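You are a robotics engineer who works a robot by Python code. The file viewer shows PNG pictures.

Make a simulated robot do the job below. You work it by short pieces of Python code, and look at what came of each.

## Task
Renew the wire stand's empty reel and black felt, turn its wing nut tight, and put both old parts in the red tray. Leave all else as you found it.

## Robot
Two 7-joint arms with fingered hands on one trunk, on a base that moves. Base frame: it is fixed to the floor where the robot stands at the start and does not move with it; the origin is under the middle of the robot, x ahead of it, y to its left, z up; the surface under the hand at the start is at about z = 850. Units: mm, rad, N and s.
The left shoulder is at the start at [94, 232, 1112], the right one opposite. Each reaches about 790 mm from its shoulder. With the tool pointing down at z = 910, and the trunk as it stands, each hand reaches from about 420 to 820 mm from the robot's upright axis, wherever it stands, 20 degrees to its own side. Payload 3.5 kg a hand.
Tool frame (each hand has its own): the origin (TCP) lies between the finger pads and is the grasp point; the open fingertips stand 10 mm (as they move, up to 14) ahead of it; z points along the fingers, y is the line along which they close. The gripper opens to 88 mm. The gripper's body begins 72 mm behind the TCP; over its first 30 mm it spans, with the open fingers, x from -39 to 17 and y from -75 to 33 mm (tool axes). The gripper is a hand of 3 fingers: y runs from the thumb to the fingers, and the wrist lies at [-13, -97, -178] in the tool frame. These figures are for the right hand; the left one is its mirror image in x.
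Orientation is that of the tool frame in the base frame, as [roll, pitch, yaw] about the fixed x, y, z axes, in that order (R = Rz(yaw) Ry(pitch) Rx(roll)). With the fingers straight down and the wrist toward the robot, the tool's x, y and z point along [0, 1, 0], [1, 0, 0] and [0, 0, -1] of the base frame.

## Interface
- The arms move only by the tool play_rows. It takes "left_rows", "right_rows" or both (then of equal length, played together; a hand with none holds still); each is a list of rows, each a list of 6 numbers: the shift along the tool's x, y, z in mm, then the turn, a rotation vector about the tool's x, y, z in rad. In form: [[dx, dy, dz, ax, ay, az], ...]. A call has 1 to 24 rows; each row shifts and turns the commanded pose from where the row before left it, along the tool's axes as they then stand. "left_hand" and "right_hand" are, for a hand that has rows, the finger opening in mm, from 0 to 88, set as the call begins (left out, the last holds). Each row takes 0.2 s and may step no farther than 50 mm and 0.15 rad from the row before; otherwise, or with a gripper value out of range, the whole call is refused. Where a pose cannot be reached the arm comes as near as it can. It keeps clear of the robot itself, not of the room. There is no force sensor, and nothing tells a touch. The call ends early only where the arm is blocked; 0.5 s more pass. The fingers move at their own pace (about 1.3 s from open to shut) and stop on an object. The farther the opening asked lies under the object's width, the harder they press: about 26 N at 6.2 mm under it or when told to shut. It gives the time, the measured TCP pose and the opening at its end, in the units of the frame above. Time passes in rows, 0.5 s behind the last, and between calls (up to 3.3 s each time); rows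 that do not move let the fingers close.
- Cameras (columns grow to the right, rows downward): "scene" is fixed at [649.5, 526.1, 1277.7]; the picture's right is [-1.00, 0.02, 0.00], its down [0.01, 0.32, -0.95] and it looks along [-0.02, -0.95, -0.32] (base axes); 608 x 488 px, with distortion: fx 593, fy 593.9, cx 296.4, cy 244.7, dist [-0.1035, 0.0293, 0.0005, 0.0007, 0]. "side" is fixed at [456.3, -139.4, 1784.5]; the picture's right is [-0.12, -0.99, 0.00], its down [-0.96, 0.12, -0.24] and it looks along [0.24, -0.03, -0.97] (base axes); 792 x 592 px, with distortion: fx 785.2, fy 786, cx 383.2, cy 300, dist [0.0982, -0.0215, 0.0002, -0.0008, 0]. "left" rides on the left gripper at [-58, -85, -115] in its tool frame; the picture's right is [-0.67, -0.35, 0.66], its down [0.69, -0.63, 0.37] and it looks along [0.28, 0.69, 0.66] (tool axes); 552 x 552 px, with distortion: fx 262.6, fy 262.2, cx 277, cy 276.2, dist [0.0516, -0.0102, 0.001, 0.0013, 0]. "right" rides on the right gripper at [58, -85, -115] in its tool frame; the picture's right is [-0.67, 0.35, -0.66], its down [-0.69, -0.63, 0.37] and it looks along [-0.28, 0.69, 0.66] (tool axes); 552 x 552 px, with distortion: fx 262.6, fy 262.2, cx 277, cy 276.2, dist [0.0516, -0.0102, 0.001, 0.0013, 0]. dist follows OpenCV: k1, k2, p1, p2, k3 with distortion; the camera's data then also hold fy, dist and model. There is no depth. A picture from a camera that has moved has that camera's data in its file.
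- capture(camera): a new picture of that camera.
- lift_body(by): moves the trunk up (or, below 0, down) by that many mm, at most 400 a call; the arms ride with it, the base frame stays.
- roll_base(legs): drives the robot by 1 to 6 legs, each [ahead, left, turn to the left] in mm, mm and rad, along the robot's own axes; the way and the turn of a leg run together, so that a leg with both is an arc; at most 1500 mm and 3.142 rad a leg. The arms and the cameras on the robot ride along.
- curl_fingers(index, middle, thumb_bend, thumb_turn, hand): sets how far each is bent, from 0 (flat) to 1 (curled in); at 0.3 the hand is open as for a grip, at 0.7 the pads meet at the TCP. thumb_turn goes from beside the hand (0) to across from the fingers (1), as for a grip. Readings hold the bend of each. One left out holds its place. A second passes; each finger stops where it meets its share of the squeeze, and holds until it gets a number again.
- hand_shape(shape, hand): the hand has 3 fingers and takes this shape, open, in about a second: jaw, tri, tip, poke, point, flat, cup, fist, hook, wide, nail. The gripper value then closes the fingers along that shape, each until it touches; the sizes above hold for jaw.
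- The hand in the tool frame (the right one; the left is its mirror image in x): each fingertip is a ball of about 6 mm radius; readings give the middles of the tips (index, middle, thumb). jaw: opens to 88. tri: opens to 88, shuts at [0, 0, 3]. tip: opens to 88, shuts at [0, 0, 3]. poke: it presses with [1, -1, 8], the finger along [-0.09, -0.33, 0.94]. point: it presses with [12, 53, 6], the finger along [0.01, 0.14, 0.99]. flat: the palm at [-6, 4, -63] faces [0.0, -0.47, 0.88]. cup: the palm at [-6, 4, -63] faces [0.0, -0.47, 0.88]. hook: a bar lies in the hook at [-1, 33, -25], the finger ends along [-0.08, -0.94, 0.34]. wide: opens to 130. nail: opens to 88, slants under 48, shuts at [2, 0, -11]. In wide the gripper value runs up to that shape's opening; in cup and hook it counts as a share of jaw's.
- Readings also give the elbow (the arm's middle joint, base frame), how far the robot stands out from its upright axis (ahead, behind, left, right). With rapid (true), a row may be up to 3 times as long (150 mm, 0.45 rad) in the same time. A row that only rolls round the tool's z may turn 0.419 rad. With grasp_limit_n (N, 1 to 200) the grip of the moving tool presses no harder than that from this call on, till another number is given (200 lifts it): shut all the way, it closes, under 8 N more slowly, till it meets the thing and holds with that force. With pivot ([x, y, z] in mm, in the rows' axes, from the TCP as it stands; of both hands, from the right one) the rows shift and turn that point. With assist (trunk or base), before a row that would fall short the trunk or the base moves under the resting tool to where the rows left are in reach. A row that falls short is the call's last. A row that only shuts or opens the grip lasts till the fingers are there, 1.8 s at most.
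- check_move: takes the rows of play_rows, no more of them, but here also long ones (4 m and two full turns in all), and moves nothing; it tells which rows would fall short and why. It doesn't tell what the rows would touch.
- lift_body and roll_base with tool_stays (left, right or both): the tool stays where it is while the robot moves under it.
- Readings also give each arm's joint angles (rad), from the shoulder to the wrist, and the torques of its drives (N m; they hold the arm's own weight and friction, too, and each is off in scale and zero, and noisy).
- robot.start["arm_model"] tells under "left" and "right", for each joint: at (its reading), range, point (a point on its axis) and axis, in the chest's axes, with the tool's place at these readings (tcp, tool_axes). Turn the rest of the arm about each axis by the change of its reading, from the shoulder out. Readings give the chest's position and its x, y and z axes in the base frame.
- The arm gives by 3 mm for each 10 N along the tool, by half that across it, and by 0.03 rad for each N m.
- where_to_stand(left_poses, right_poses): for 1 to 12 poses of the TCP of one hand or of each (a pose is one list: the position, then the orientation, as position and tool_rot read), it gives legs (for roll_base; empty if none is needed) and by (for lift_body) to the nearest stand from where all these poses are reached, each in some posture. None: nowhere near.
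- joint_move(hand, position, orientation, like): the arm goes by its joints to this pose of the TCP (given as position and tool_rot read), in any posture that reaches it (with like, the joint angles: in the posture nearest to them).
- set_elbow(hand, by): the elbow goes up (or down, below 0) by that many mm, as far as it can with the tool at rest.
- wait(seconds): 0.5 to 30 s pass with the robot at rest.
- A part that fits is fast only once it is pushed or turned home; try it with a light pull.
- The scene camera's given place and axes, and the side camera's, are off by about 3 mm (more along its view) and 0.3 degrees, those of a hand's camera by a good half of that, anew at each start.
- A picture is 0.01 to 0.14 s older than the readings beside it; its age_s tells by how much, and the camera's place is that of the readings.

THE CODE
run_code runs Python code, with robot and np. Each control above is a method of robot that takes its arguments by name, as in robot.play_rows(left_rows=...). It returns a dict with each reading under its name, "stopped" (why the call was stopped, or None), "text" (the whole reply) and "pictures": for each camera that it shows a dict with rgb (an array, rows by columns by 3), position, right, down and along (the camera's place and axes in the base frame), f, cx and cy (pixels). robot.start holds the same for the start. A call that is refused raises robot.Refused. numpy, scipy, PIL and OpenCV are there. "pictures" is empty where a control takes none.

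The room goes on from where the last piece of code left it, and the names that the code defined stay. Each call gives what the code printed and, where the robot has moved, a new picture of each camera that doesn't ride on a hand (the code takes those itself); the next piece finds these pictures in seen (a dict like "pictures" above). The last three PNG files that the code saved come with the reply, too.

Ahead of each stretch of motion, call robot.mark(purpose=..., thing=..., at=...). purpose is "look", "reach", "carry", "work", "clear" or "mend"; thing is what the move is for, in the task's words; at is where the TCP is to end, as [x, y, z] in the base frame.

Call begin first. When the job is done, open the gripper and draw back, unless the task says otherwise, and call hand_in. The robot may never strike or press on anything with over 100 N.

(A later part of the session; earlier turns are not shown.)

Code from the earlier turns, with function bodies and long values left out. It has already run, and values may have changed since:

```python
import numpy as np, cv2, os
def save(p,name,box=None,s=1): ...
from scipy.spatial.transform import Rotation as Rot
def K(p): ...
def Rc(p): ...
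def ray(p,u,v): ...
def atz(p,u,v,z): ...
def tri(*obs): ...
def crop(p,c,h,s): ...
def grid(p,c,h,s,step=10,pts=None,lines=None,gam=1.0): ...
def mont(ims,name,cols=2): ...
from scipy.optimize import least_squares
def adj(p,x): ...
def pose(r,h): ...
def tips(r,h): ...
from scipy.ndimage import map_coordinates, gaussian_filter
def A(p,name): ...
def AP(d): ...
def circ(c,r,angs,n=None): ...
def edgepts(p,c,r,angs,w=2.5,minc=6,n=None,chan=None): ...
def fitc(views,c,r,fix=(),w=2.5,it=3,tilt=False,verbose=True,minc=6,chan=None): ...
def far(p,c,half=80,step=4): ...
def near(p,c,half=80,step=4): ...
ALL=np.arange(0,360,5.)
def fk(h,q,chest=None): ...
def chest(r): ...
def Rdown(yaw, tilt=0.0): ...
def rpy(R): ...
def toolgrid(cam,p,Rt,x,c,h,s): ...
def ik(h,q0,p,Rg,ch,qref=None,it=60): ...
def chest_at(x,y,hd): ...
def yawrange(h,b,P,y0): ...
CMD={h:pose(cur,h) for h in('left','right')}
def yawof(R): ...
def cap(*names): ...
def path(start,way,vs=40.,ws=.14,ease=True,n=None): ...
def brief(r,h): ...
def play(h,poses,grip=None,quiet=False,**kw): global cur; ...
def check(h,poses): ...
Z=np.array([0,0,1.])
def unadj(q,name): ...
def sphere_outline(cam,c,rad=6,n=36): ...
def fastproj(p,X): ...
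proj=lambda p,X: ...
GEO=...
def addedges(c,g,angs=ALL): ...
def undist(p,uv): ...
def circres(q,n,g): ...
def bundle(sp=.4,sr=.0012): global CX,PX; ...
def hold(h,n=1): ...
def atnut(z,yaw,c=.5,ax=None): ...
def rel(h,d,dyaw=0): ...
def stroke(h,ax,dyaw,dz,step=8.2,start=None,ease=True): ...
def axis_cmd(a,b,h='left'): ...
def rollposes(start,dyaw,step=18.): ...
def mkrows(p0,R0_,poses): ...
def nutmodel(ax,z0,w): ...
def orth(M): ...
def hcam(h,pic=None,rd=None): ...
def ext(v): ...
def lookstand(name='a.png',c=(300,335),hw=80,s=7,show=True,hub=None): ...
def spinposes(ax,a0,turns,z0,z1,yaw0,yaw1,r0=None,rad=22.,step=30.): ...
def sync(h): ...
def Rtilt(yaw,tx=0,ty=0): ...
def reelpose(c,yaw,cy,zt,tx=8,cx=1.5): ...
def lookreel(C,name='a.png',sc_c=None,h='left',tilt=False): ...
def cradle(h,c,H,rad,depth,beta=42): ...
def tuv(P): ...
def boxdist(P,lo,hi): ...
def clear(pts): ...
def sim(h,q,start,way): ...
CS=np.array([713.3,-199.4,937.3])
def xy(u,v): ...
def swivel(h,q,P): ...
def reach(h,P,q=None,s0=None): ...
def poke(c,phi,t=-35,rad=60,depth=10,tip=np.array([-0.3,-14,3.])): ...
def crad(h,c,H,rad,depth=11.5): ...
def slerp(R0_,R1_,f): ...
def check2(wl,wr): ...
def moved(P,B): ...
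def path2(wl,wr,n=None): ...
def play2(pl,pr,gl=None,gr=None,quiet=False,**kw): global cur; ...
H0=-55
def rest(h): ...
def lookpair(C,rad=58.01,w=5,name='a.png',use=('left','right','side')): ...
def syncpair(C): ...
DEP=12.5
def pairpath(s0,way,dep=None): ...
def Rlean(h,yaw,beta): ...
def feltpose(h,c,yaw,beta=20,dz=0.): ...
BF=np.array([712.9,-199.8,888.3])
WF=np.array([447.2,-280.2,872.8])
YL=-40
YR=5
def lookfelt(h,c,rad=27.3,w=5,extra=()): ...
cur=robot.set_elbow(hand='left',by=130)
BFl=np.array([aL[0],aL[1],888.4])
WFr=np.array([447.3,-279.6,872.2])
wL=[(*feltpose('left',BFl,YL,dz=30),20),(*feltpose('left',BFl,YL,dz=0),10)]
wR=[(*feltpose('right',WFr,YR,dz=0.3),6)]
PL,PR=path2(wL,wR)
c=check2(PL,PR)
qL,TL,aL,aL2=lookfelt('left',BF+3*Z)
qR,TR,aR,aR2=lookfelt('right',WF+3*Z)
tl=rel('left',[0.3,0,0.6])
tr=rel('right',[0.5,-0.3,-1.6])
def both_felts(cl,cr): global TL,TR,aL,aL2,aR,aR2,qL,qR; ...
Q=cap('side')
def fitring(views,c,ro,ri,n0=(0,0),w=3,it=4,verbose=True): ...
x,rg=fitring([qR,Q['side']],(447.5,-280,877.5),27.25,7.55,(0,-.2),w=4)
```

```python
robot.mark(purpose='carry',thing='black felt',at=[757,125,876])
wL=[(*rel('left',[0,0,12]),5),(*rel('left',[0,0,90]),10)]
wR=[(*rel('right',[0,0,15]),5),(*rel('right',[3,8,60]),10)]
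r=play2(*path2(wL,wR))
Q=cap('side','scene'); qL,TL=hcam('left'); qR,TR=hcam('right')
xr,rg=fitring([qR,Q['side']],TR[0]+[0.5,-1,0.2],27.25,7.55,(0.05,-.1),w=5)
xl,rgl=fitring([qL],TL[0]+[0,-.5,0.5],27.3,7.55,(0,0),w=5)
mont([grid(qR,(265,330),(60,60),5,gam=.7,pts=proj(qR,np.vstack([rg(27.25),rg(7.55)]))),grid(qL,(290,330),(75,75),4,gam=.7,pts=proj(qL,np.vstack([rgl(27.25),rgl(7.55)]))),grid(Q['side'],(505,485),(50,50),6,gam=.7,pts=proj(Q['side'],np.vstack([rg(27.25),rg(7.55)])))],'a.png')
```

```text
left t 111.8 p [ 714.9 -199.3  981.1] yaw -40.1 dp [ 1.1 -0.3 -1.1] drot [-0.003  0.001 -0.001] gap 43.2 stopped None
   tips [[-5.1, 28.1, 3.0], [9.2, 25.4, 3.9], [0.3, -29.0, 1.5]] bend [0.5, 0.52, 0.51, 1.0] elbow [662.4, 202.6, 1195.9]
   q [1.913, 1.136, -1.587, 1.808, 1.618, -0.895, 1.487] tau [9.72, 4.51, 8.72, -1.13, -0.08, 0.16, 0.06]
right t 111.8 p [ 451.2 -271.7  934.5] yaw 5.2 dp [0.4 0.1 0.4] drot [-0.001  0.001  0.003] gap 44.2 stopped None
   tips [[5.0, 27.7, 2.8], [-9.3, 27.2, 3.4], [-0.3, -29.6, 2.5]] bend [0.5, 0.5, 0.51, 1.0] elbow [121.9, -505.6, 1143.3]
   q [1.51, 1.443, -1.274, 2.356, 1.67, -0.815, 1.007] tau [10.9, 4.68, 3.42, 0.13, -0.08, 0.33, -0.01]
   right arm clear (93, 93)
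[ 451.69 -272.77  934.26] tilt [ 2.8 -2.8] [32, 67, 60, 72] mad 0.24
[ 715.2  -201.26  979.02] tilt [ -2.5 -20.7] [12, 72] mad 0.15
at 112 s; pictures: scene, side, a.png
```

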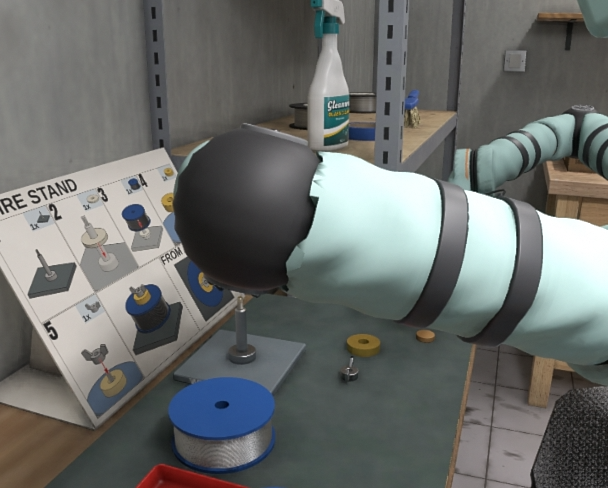

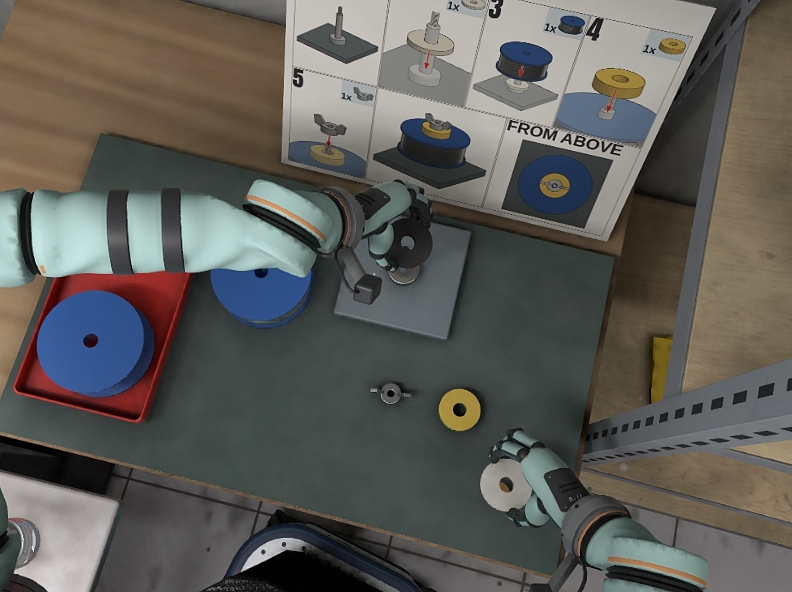

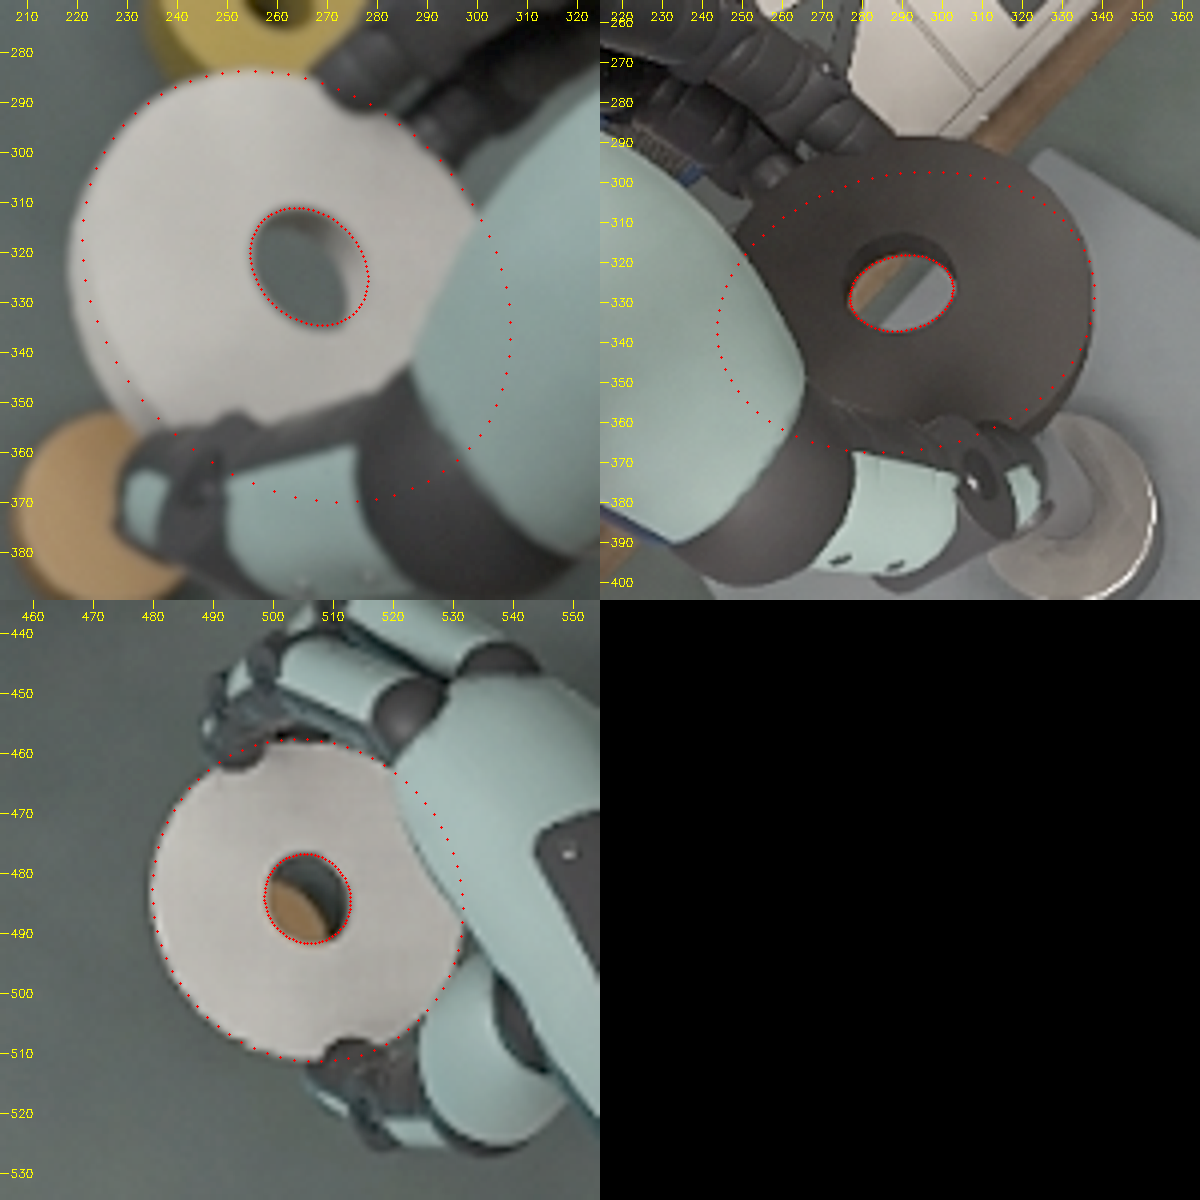

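```python
def ringintool(x,T):
    n=np.array([x[3],x[4],1.]); n/=np.linalg.norm(n); return T[1].T@(x[:3]-T[0]),T[1].T@n
def levelled(ct,nt,c,R0_):
    n=R0_@nt; v=np.cross(n,Z); Rr=Rot.from_rotvec(v/np.linalg.norm(v)*np.arcsin(np.linalg.norm(v))).as_matrix()@R0_
    return (np.array(c,float)-Rr@ct,Rr)
ct,nt=ringintool(xr,TR); print(ct,nt)
CMD['left']=TL; CMD['right']=TR
AX=np.array([713.3,-199.4,0])
gr=levelled(ct,nt,AX+979*Z,Rlean('right',-48,20))
FP=np.array([762,123.5,0]); gl=(FP+905*Z,Rlean('left',-85,8))
pl,Rl=CMD['left']; pr,Rr_=CMD['right']
wL=[(pl+[3,20,12],Rl,20),(np.array([748,40,995.]),slerp(Rl,gl[1],.75)),(FP+[-1,-8,955],gl[1]),(*gl,22)]
wR=[(np.array([490,-235,975.]),slerp(Rr_,gr[1],.3)),(np.array([600,-195,1000.]),slerp(Rr_,gr[1],.85)),(gr[0]+[-18,0,16],gr[1]),(*gr,12)]
for h,w in(('left',wL),('right',wR)): sim(h,np.array(cur[h+'_joint angles']),CMD[h],[x[:2] for x in w])
PL,PR=path2(wL,wR); print(len(PL)); c=check2(PL+[(FP+877*Z,gl[1])],PR+[(gr[0]-87*Z,gr[1])])
sim('right',reach('right',gr)[0],gr,[(gr[0]-87*Z,gr[1])])
```

```text
[-0.928  0.659  0.149] [ 0.291  0.042 -0.956]
    left [ 718. -180.  993.] err 0.0 q [ 1.92  1.2  -1.58  1.84  1.67 -0.9   1.44] elbow [ 664.  222. 1195.] wrist [ 691.  -62. 1155.] clear (357, 351)
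    left [748.  40. 995.] err 0.0 q [ 1.64  1.77 -1.39  1.88  2.51 -1.05 -0.06] elbow [ 596.  381. 1182.] wrist [ 765.  149. 1166.] clear (384, 380)
    left [761. 116. 955.] err 0.0 q [ 1.48  1.86 -1.41  1.78  2.73 -1.15 -0.54] elbow [ 577.  401. 1179.] wrist [ 790.  215. 1129.] clear (573, 575)
    left [762. 124. 905.] err 0.0 q [ 1.39  1.83 -1.46  1.78  2.72 -1.02 -0.7 ] elbow [ 583.  399. 1170.] wrist [ 791.  223. 1079.] clear (574, 576)
    right [ 490. -235.  975.] err 0.0 q [ 1.71  1.26 -1.28  2.38  1.5  -1.13  1.73] elbow [ 187. -495. 1163.] wrist [ 381. -285. 1139.] clear (95, 96)
    right [ 600. -195. 1000.] err 0.0 q [ 2.    0.77 -1.42  2.02  1.58 -1.6   2.5 ] elbow [ 320. -415. 1201.] wrist [ 480. -179. 1163.] clear (105, 125)
    right [ 695. -198.  995.] err 0.0 q [ 2.    0.52 -1.44  1.56  1.56 -1.59  2.4 ] elbow [ 371. -362. 1183.] wrist [ 578. -164. 1158.] clear (81, 110)
    right [ 713. -198.  979.] err 0.0 q [ 1.97  0.47 -1.45  1.47  1.52 -1.55  2.35] elbow [ 381. -352. 1168.] wrist [ 596. -164. 1142.] clear (80, 100)
13
every row is in reach
left 
    right [ 713. -198.  892.] err 0.0 q [ 1.81  0.4  -1.5   1.46  1.31 -1.48  2.41] elbow [ 388. -353. 1113.] wrist [ 596. -164. 1055.] clear (76, 76)
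at 112 s; pictures: scene, side
```

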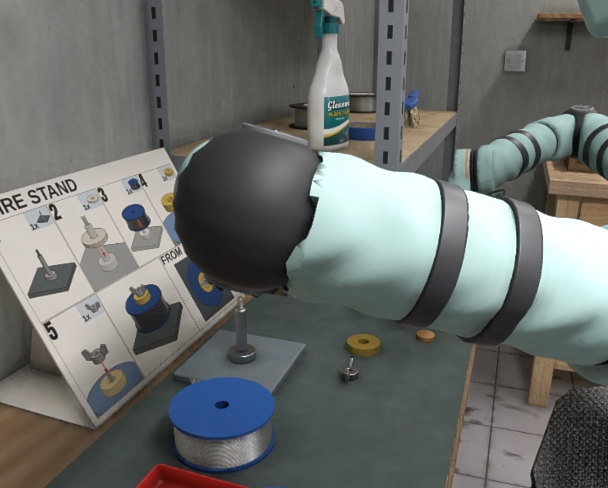

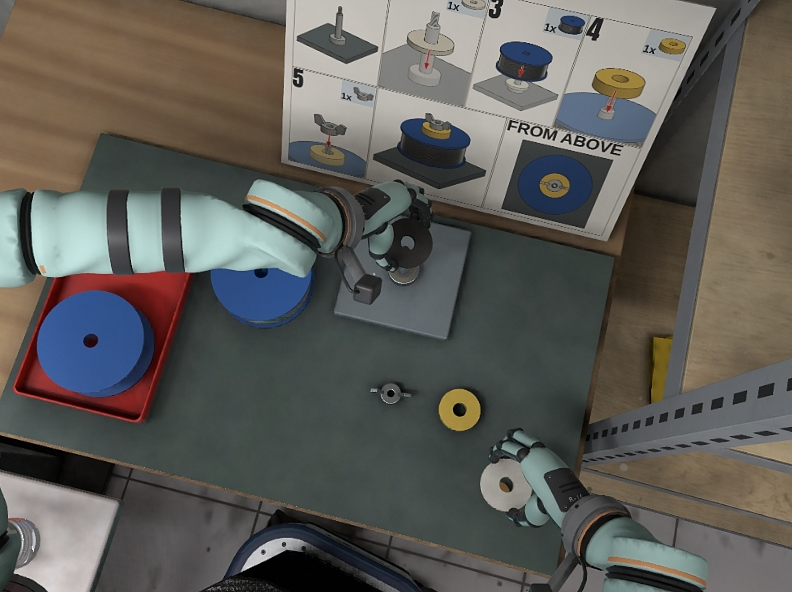

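```python
r=play2(PL,PR)
Q=cap('side','scene'); qL,TL=hcam('left'); qR,TR=hcam('right')
n0=TR[1]@nt
xr,rg=fitring([qR,Q['side'],Q['scene']],TR[0]+TR[1]@ct,27.25,7.55,n0[:2]/n0[2],w=4)
xr1,_=fitring([qR],xr[:3],27.25,7.55,xr[3:],w=3)
print('collar by right cam'); col=fitc([(qR,ALL)],(713.3,-199.4,885.4),18,fix=('z',),w=4)
print('collar by fixed'); col2=fitc([(Q['side'],ALL),(Q['scene'],ALL)],(713.3,-199.4,885.4),18,w=3)
print('tcp',TR[0],TL[0])
mont([grid(qR,(255,345),(75,75),4,gam=.7,step=20,pts=proj(qR,np.vstack([rg(27.25),rg(7.55),circ(col[:3],col[3],ALL)]))),grid(qL,(290,330),(150,150),2,gam=.7,step=50),grid(Q['side'],(405,252),(50,50),6,gam=.7,pts=proj(Q['side'],np.vstack([rg(27.25),rg(7.55)]))),grid(Q['scene'],(240,315),(50,50),6,gam=.7,pts=proj(Q['scene'],np.vstack([rg(27.25),circ(col2[:3],col2[3],ALL)])))],'a.png')
```

```text
left t 115.6 p [760.1 124.6 905.3] yaw -85.0 dp [-1.9  1.1  0.3] drot [ 0.004 -0.001  0.   ] gap 43.0 stopped None
   tips [[-4.0, 28.3, 2.8], [9.0, 24.5, 2.6], [-1.3, -30.2, 3.3]] bend [0.49, 0.53, 0.49, 1.0] elbow [576.8, 401.2, 1174.8]
   q [1.363, 1.845, -1.433, 1.799, 2.709, -1.018, -0.686] tau [4.8, 6.92, 7.82, -1.46, 0.5, 0.14, -0.03]
right t 115.6 p [ 715.5 -198.5  979.3] yaw -47.9 dp [ 2.  -0.2 -0.1] drot [-0.002  0.001  0.001] gap 44.5 stopped None
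   tips [[5.0, 27.7, 2.8], [-9.3, 27.2, 3.4], [1.0, -30.0, 3.1]] bend [0.5, 0.5, 0.5, 1.0] elbow [375.3, -353.5, 1173.4]
   q [1.972, 0.469, -1.45, 1.473, 1.522, -1.552, 2.354] tau [17.96, 5.71, 3.94, -0.74, -0.39, -0.04, -0.05]
   right arm clear (82, 103)
[ 713.83 -199.39  979.02] tilt [ 0. -1.] [37, 66, 49, 32, 59, 72] mad 0.41
[ 712.94 -199.23  979.22] tilt [-0.8 -1.5] [37, 71] mad 0.35
collar by right cam
[ 711.68 -199.18  885.4    18.72]  n [53] mad 0.14
collar by fixed
[ 712.61 -200.05  884.16   19.74]  n [40, 30] mad 0.47
tcp [ 713.862 -198.668  978.894] [760.228 123.359 905.231]
at 116 s; pictures: scene, side, a.png
```

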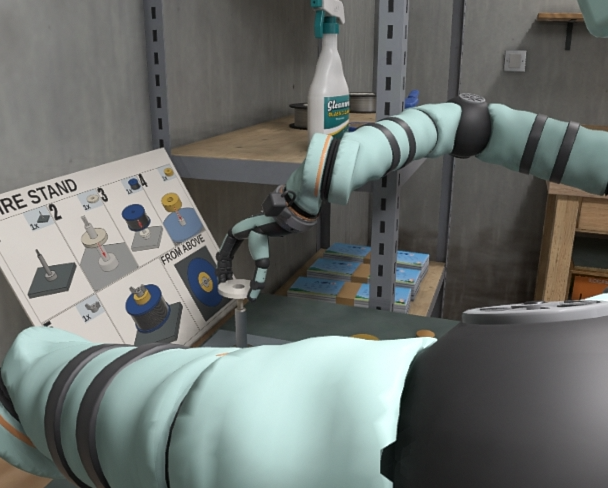

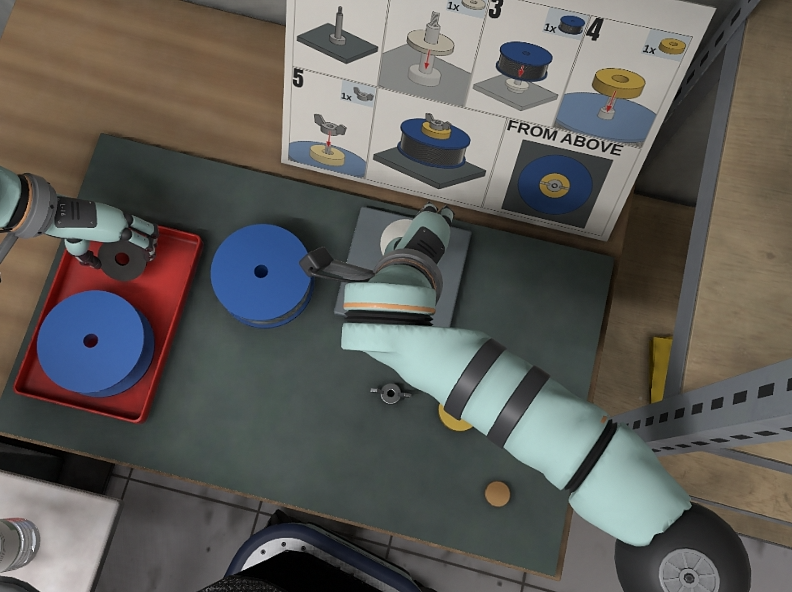

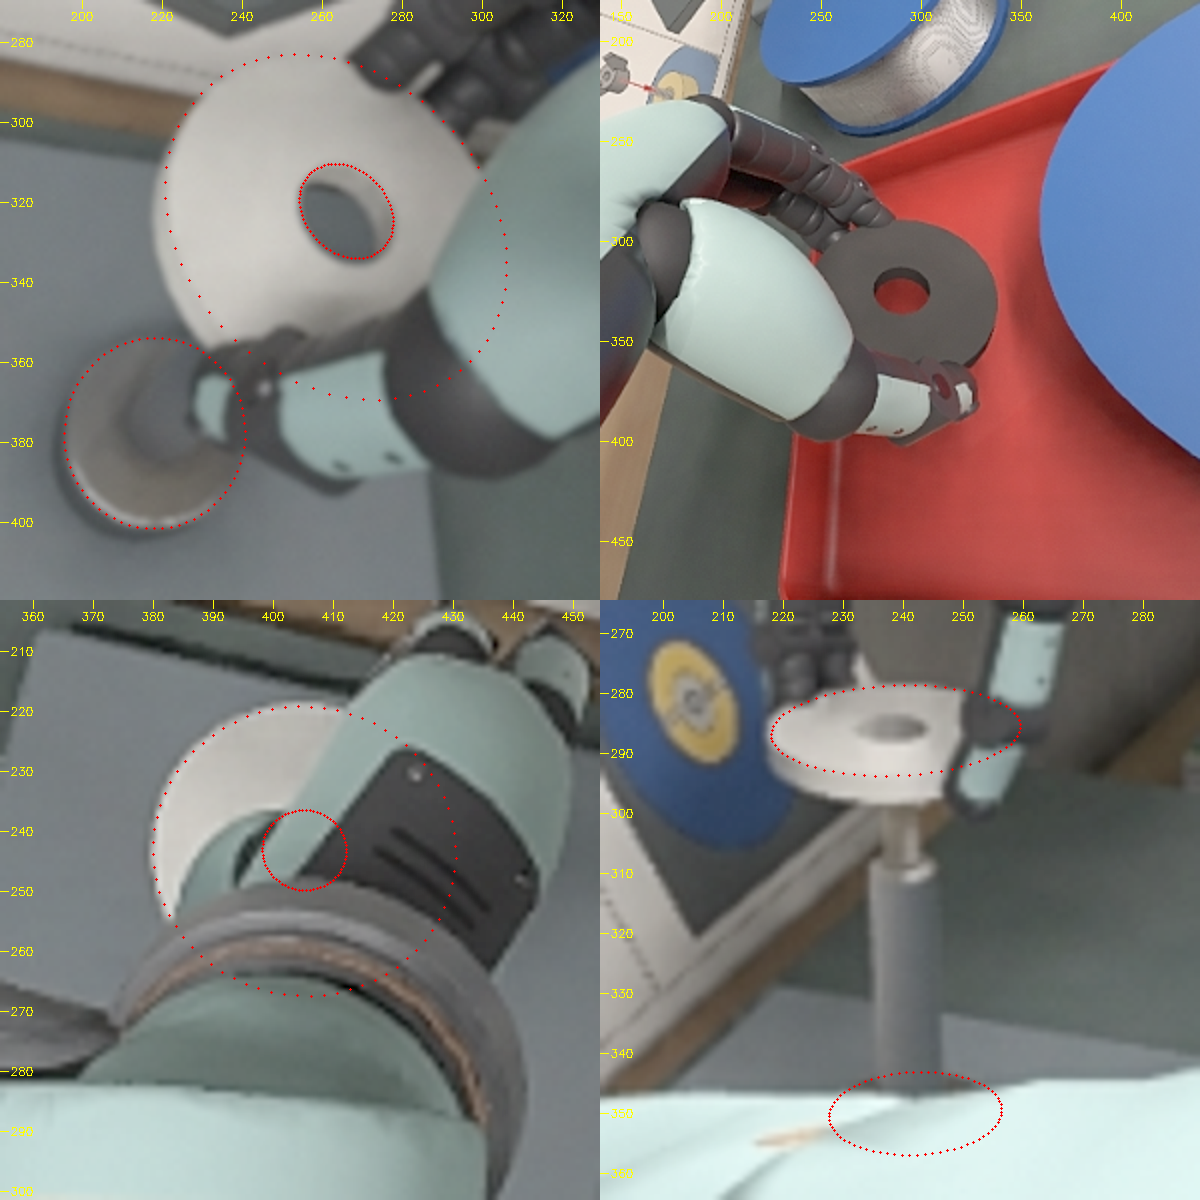

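```python
CMD['left']=TL
wL=[(*rel('left',[0.5,0,-27.3]),7)]
wR=[(*rel('right',[-1.3,0,-6]),4),(*rel('right',[-1.3,0,-24]),6)]
r=play2(*path2(wL,wR))
robot.mark(purpose='clear',thing='black felt',at=[762,124,900])
r=play('left',hold('left',1),grip=70,quiet=True)
def lookwhite(name='a.png'):
    global qR,TR,xr,Q
    Q=cap('side','scene'); qR,TR=hcam('right'); n0=TR[1]@nt
    xr,rg=fitring([qR],TR[0]+TR[1]@ct,27.25,7.55,n0[:2]/n0[2],w=3)
    print('in tool',ringintool(xr,TR),'tcp',TR[0],'dp',TR[0]-CMD['right'][0])
    col=fitc([(qR,ALL)],(713.3,-199.4,885.4),18.7,fix=('z',),w=4)
    mont([grid(qR,(260,335),(60,60),5,gam=.7,step=20),grid(Q['side'],(405,252),(50,50),6,gam=.7),grid(Q['scene'],(240,315),(50,50),6,gam=.7),grid(hcam('left')[0],(290,330),(100,100),3,gam=.7,step=50)],name)
lookwhite()
```

```text
left t 117.3 p [760.6 124.8 879. ] yaw -85.0 dp [-0.1  1.4  1.1] drot [ 0.     0.001 -0.001] gap 43.7 stopped None
   tips [[-4.5, 28.9, 3.8], [9.8, 25.6, 3.6], [0.4, -29.2, 3.1]] bend [0.49, 0.52, 0.49, 1.0] elbow [585.3, 396.6, 1164.3]
   q [1.311, 1.812, -1.449, 1.787, 2.7, -0.949, -0.756] tau [4.07, 7.9, 7.01, -0.67, 0.34, 0.04, -0.04]
right t 117.3 p [ 714.  -198.2  954.5] yaw -48.0 dp [ 1.8  0.1 -0.9] drot [ 0.001  0.002 -0.001] gap 44.5 stopped None
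   tips [[5.0, 27.7, 2.8], [-9.3, 27.2, 3.4], [1.0, -30.0, 3.1]] bend [0.5, 0.5, 0.5, 1.0] elbow [383.6, -353.6, 1159.9]
   q [1.934, 0.456, -1.471, 1.485, 1.468, -1.531, 2.381] tau [18.69, 6.0, 3.81, -0.48, -0.46, -0.08, 0.02]
   right arm clear (80, 93)
[ 713.1  -198.72  955.68] tilt [-0.6 -1.7] [40, 60] mad 0.23
in tool (array([-0.817, -0.181, -0.683]), array([ 0.261,  0.055, -0.964])) tcp [ 713.957 -198.207  955.272] dp [ 1.783  0.125 -0.112]
[ 713.07 -199.3   885.4    18.68]  n [47] mad 0.11
at 119 s; pictures: scene, side, a.png
```

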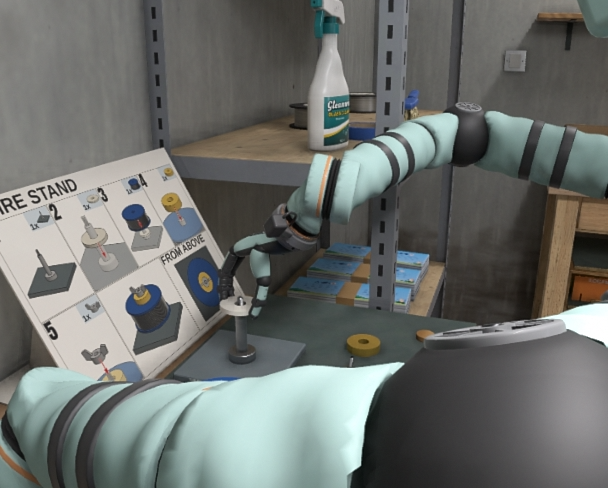

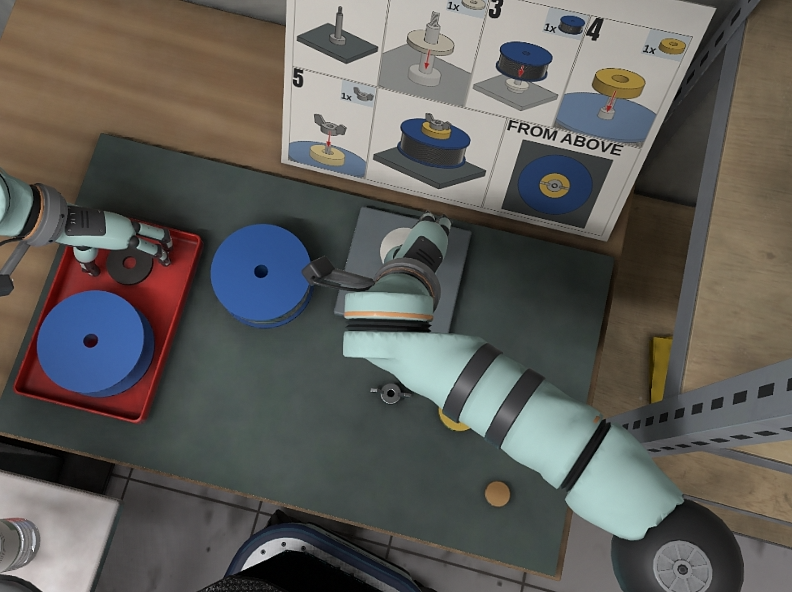

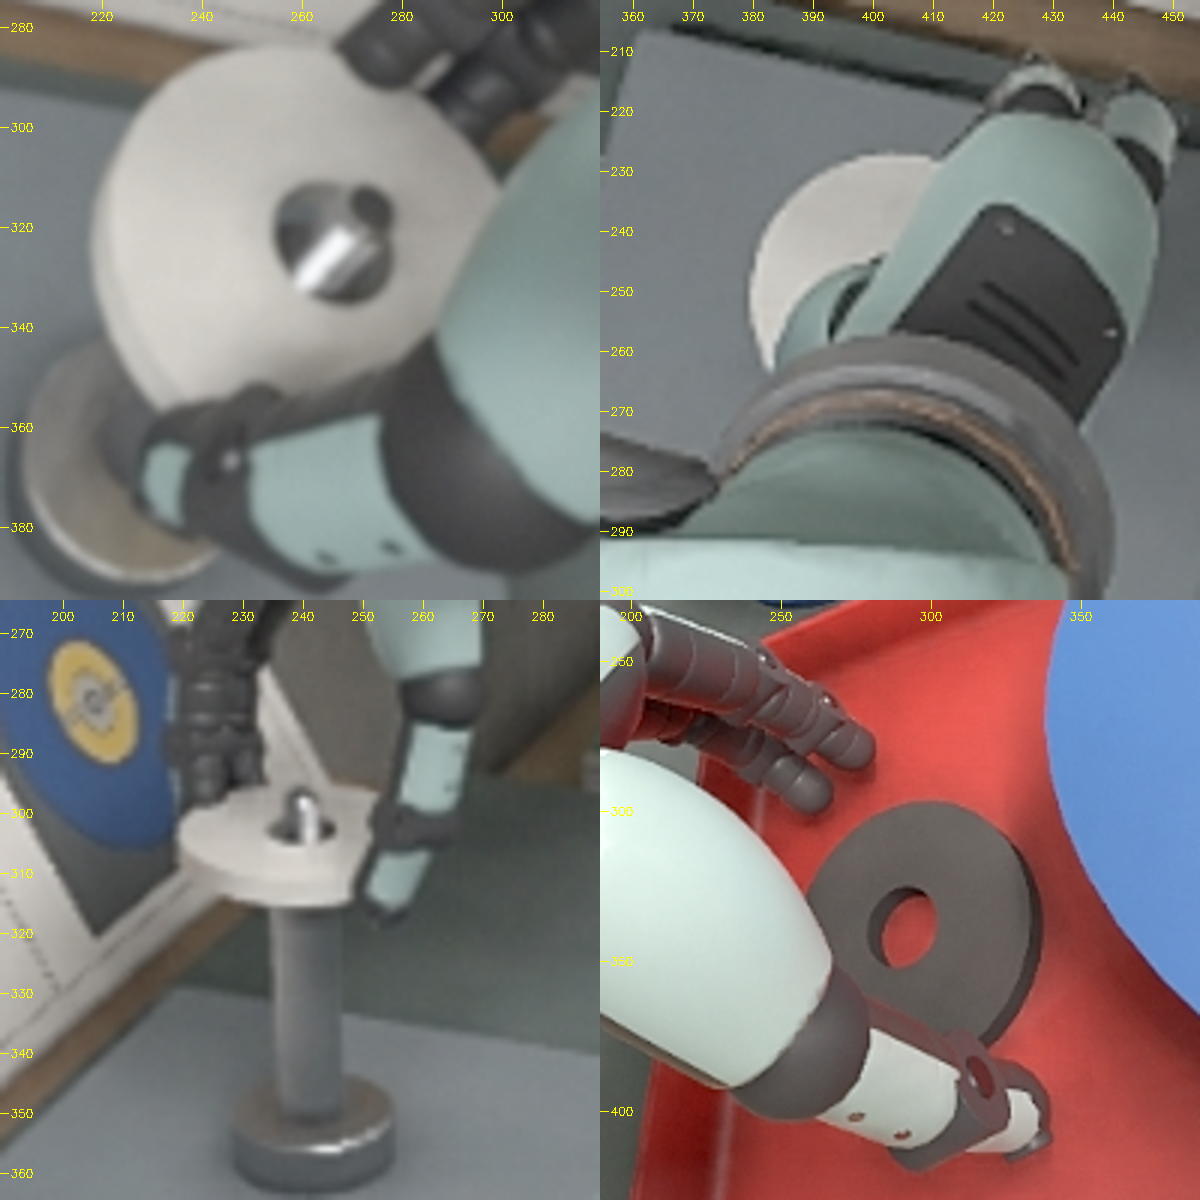

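```python
robot.mark(purpose='carry',thing='new white felt',at=[713,-199,896])
wL=[(*rel('left',[0,0,15]),6),(*rel('left',[2,-6,55]),14)]
wR=[(*rel('right',[0,-0.5,-22]),3.5)]
r=play2(*path2(wL,wR))
lookwhite()
```

```text
left t 120.7 p [762.8 118.4 932.8] yaw -85.0 dp [ 0.1  1.  -0.1] drot [ 0.001 -0.001 -0.001] gap 69.7 stopped None
   tips [[-5.4, 40.9, 2.6], [9.3, 40.5, 2.6], [0.9, -41.9, 1.4]] bend [0.38, 0.39, 0.38, 0.99] elbow [576.5, 400.2, 1179.1]
   q [1.391, 1.85, -1.372, 1.789, 2.712, -1.1, -0.592] tau [4.78, 6.3, 8.17, -0.99, 0.5, 0.2, -0.01]
right t 120.7 p [ 712.8 -198.3  932.8] yaw -47.8 dp [ 0.6  0.5 -0.6] drot [-0.     0.002  0.001] gap 44.5 stopped None
   tips [[5.0, 27.7, 2.8], [-9.3, 27.2, 3.4], [0.0, -30.3, 3.2]] bend [0.5, 0.5, 0.5, 1.0] elbow [386.9, -357.4, 1145.3]
   q [1.899, 0.445, -1.491, 1.489, 1.419, -1.511, 2.4] tau [18.18, 5.33, 3.79, -0.22, -0.33, -0.03, 0.0]
   right arm clear (78, 86)
[ 711.03 -198.59  933.31] tilt [-1.9 -1.3] [36, 56] mad 0.32
in tool (array([-0.84 , -0.471, -0.647]), array([ 0.25 ,  0.035, -0.968])) tcp [ 712.092 -198.287  932.951] dp [-0.082  0.545 -0.433]
[ 712.07 -197.99  885.4    18.05]  n [27] mad 0.23
at 121 s; pictures: scene, side, a.png
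```

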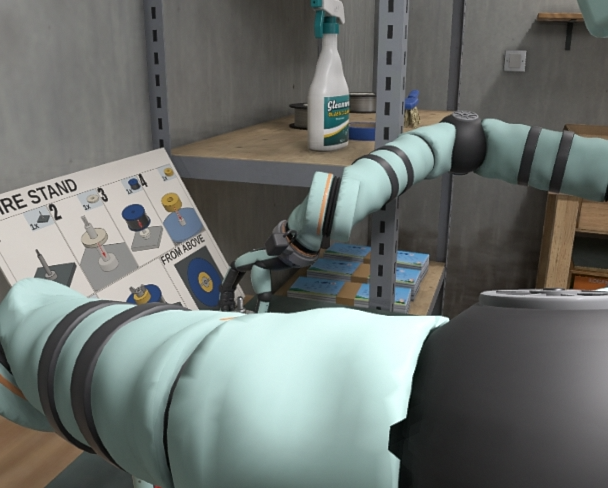

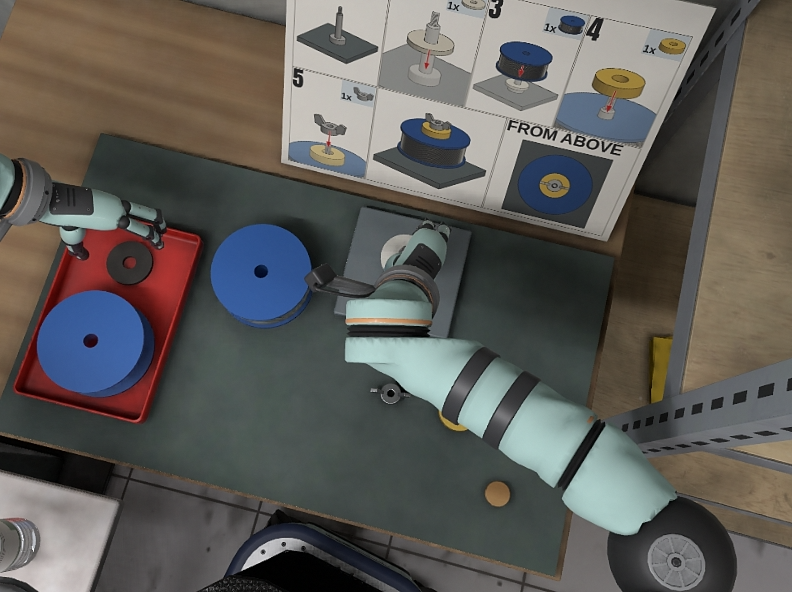

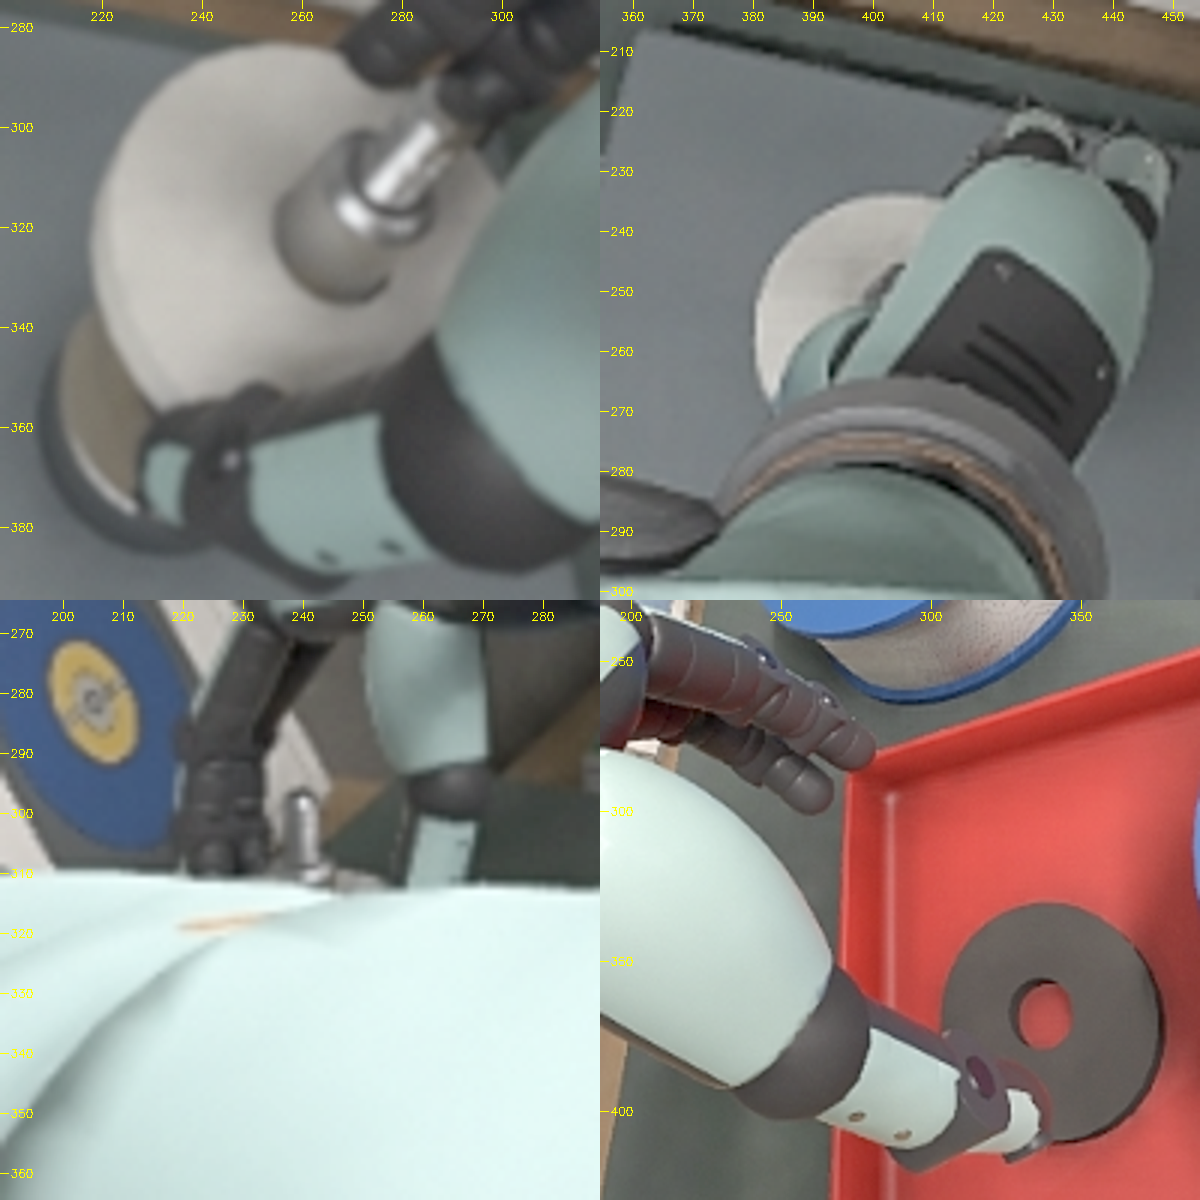

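```python
r=play('right',path(CMD['right'],[rel('right',[0.8,0,-38.3])],vs=7))
robot.mark(purpose='clear',thing='new white felt',at=[713,-199,990])
r=play('right',hold('right',1),grip=72)
Q=cap('side','scene'); qR,TR=hcam('right')
wf=fitc([(qR,ALL)],(713.3,-199.4,891.4),27.25,fix=('r',),w=4)
mont([grid(qR,(260,325),(75,75),4,gam=.7,step=20,pts=proj(qR,circ((713.3,-199.4,891.4),27.25,ALL))),grid(Q['side'],(405,252),(50,50),6,gam=.7,pts=proj(Q['side'],circ((713.3,-199.4,891.4),27.25,ALL)))],'a.png')
```

```text
right t 122.5 p [ 713.9 -199.3  895.7] yaw -47.9 dp [ 0.9 -0.5  0.6] drot [0.001 0.    0.001] gap 44.5 stopped None
   tips [[5.0, 27.7, 2.8], [-8.9, 29.2, 2.5], [-0.5, -28.8, 3.0]] bend [0.5, 0.49, 0.5, 1.0] elbow [383.9, -352.2, 1121.6]
   q [1.833, 0.415, -1.52, 1.475, 1.328, -1.471, 2.421] tau [17.63, 4.6, 3.65, -0.67, -0.51, -0.11, -0.05]
right t 123.8 p [ 713.9 -199.5  895.7] yaw -47.8 dp [ 0.9 -0.7  0.6] drot [-0.     0.002  0.001] gap 73.0 stopped None
   tips [[5.8, 43.0, 2.4], [-8.9, 42.1, 4.0], [-0.1, -41.6, 3.1]] bend [0.37, 0.38, 0.37, 0.98] elbow [383.9, -352.2, 1121.6]
   q [1.831, 0.415, -1.52, 1.475, 1.328, -1.471, 2.421] tau [18.14, 4.82, 3.74, -0.36, -0.48, -0.06, -0.02]
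[ 713.76 -200.44  889.69   27.25]  n [36] mad 0.11
at 124 s; pictures: scene, side, a.png
```

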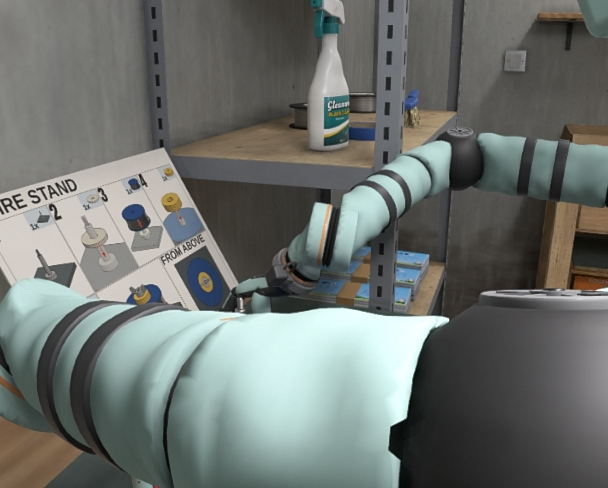

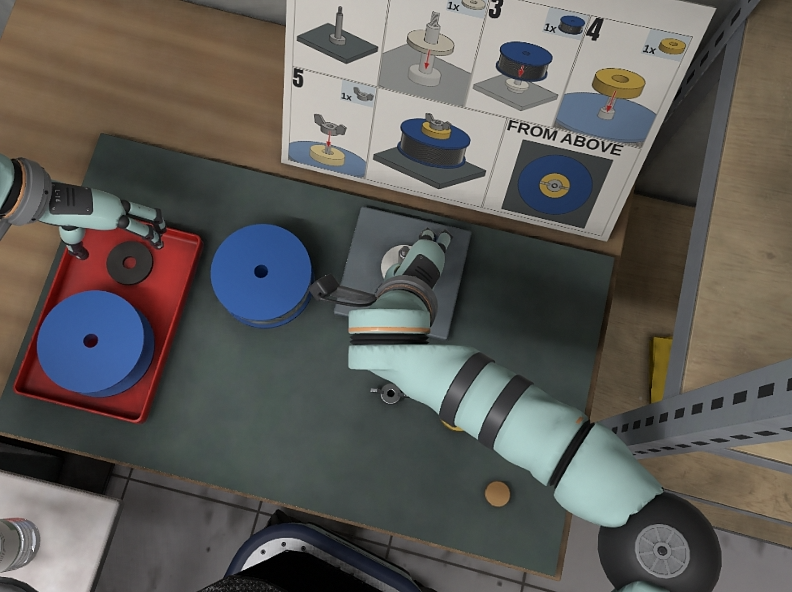

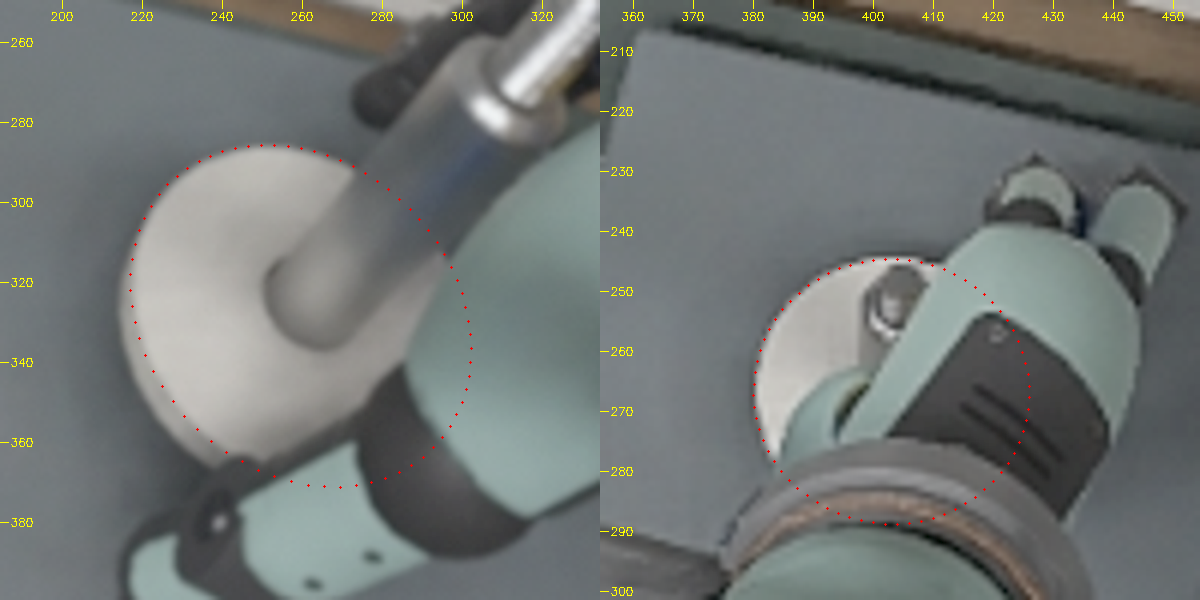

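```python
qL,TL=hcam('left'); CMD['left']=TL; CMD['right']=TR
CN=np.array(GEO['nr'][:3]); HN=-43; print(CN)
preL=crad('left',CN+22*Z,HN,82,DEP); preR=crad('right',CN+22*Z,HN,82,DEP)
pl,Rl=CMD['left']; pr,Rr_=CMD['right']
wL=[(np.array([778,70,950.]),slerp(Rl,preL[1],.7)),(*preL,12)]
wR=[(pr+30*Z,Rr_,12),(pr+[-2,-2,92],Rr_,22),(np.array([685,-120,985.]),slerp(Rr_,preR[1],.7)),(preR[0]+[-3,-3,25],preR[1],25),(*preR,14)]
for h,w in(('left',wL),('right',wR)): sim(h,np.array(cur[h+'_joint angles']),CMD[h],[x[:2] for x in w])
PL,PR=path2(wL,wR); print(len(PL))
tail=lambda h:[crad(h,CN,HN,56,DEP),crad(h,CN+115*Z,HN,56,DEP),crad(h,CS+85*Z,H0,56,DEP),crad(h,CS,H0,56,DEP)]
c=check2(PL+tail('left'),PR+tail('right')); assert 'fall short' not in c['text']
robot.mark(purpose='reach',thing='full reel',at=[754,7,895])
k=5
r=play2(PL[:k],PR[:k],50,None,quiet=True) if False else None
r=play2(PL,PR,50,None)
r0=r
V,b,res,TL,TR=lookpair(CN)
```

```text
[723.756 -33.379 907.272]
    left [778.  70. 950.] err 0.0 q [ 1.41  1.8  -1.4   1.76  2.74 -0.86 -0.09] elbow [ 589.  394. 1169.] wrist [ 796.  208. 1098.] clear (575, 576)
    left [778.  25. 918.] err 0.0 q [ 1.45  1.71 -1.54  1.82  2.61 -0.56  0.13] elbow [ 607.  377. 1159.] wrist [ 782.  175. 1054.] clear (574, 576)
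    right [ 713. -199.  925.] err 0.0 q [ 1.88  0.43 -1.5   1.47  1.4  -1.49  2.39] elbow [ 385. -354. 1138.] wrist [ 596. -165. 1088.] clear (76, 81)
    right [ 711. -201.  987.] err 0.0 q [ 1.98  0.48 -1.45  1.48  1.54 -1.56  2.34] elbow [ 378. -355. 1174.] wrist [ 594. -167. 1150.] clear (77, 86)
    right [ 685. -120.  985.] err 0.0 q [ 1.94  0.47 -1.39  1.71  1.38 -1.51  2.7 ] elbow [ 381. -355. 1160.] wrist [ 545. -121. 1132.] clear (83, 102)
    right [667. -95. 943.] err 0.0 q [ 1.77  0.43 -1.37  1.82  1.17 -1.55  2.87] elbow [ 383. -362. 1106.] wrist [ 517. -109. 1079.] clear (87, 87)
    right [670. -92. 918.] err 0.0 q [ 1.72  0.4  -1.4   1.79  1.1  -1.53  2.87] elbow [ 385. -357. 1088.] wrist [ 520. -106. 1054.] clear (87, 87)
13
every row is in reach
left 
left t 126.9 p [778.7  23.8 918.4] yaw -39.0 dp [ 0.7 -0.9  0.7] drot [-0.003  0.002 -0.002] gap 49.8 stopped None
   tips [[-5.4, 31.6, 2.7], [9.4, 30.5, 2.7], [0.3, -31.4, 1.9]] bend [0.47, 0.47, 0.48, 1.0] elbow [604.0, 381.7, 1156.3]
   q [1.363, 1.719, -1.436, 1.824, 2.576, -0.578, 0.166] tau [5.34, 6.99, 8.23, -0.49, 0.32, 0.24, -0.05]
right t 126.9 p [668.4 -91.9 918.5] yaw -47.4 dp [-1.2 -0.4  0.8] drot [-0.006  0.003 -0.004] gap 73.1 stopped None
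   tips [[5.8, 43.0, 2.4], [-8.9, 42.1, 4.0], [-0.1, -42.8, 2.8]] bend [0.37, 0.37, 0.37, 0.98] elbow [385.2, -351.8, 1111.2]
   q [1.798, 0.403, -1.468, 1.801, 1.117, -1.485, 2.925] tau [16.46, 4.18, 3.99, 0.05, -0.51, -0.06, -0.07]
   right arm clear (87, 88)
left [724.12 -34.35 908.01  58.01]  n [71] mad 0.07
right [722.2  -33.42 906.77  58.01]  n [67] mad 0.11
side [723.8  -33.43 907.27  58.01]  n [70] mad 0.08
all [723.76 -33.44 907.7   58.01] [-0.007  0.021] n [65, 18, 69] mad 0.22
left dp [ 0.4 -1.5  1.1] tips radial [82.1 92.  82.1] below top [-10.6  -1.5 -10.6]
right dp [-1.2  0.  -0.2] tips radial [88.  96.3 85.5] below top [-10.5  -0.3 -10.3]
at 127 s; pictures: scene, side, a.png
```

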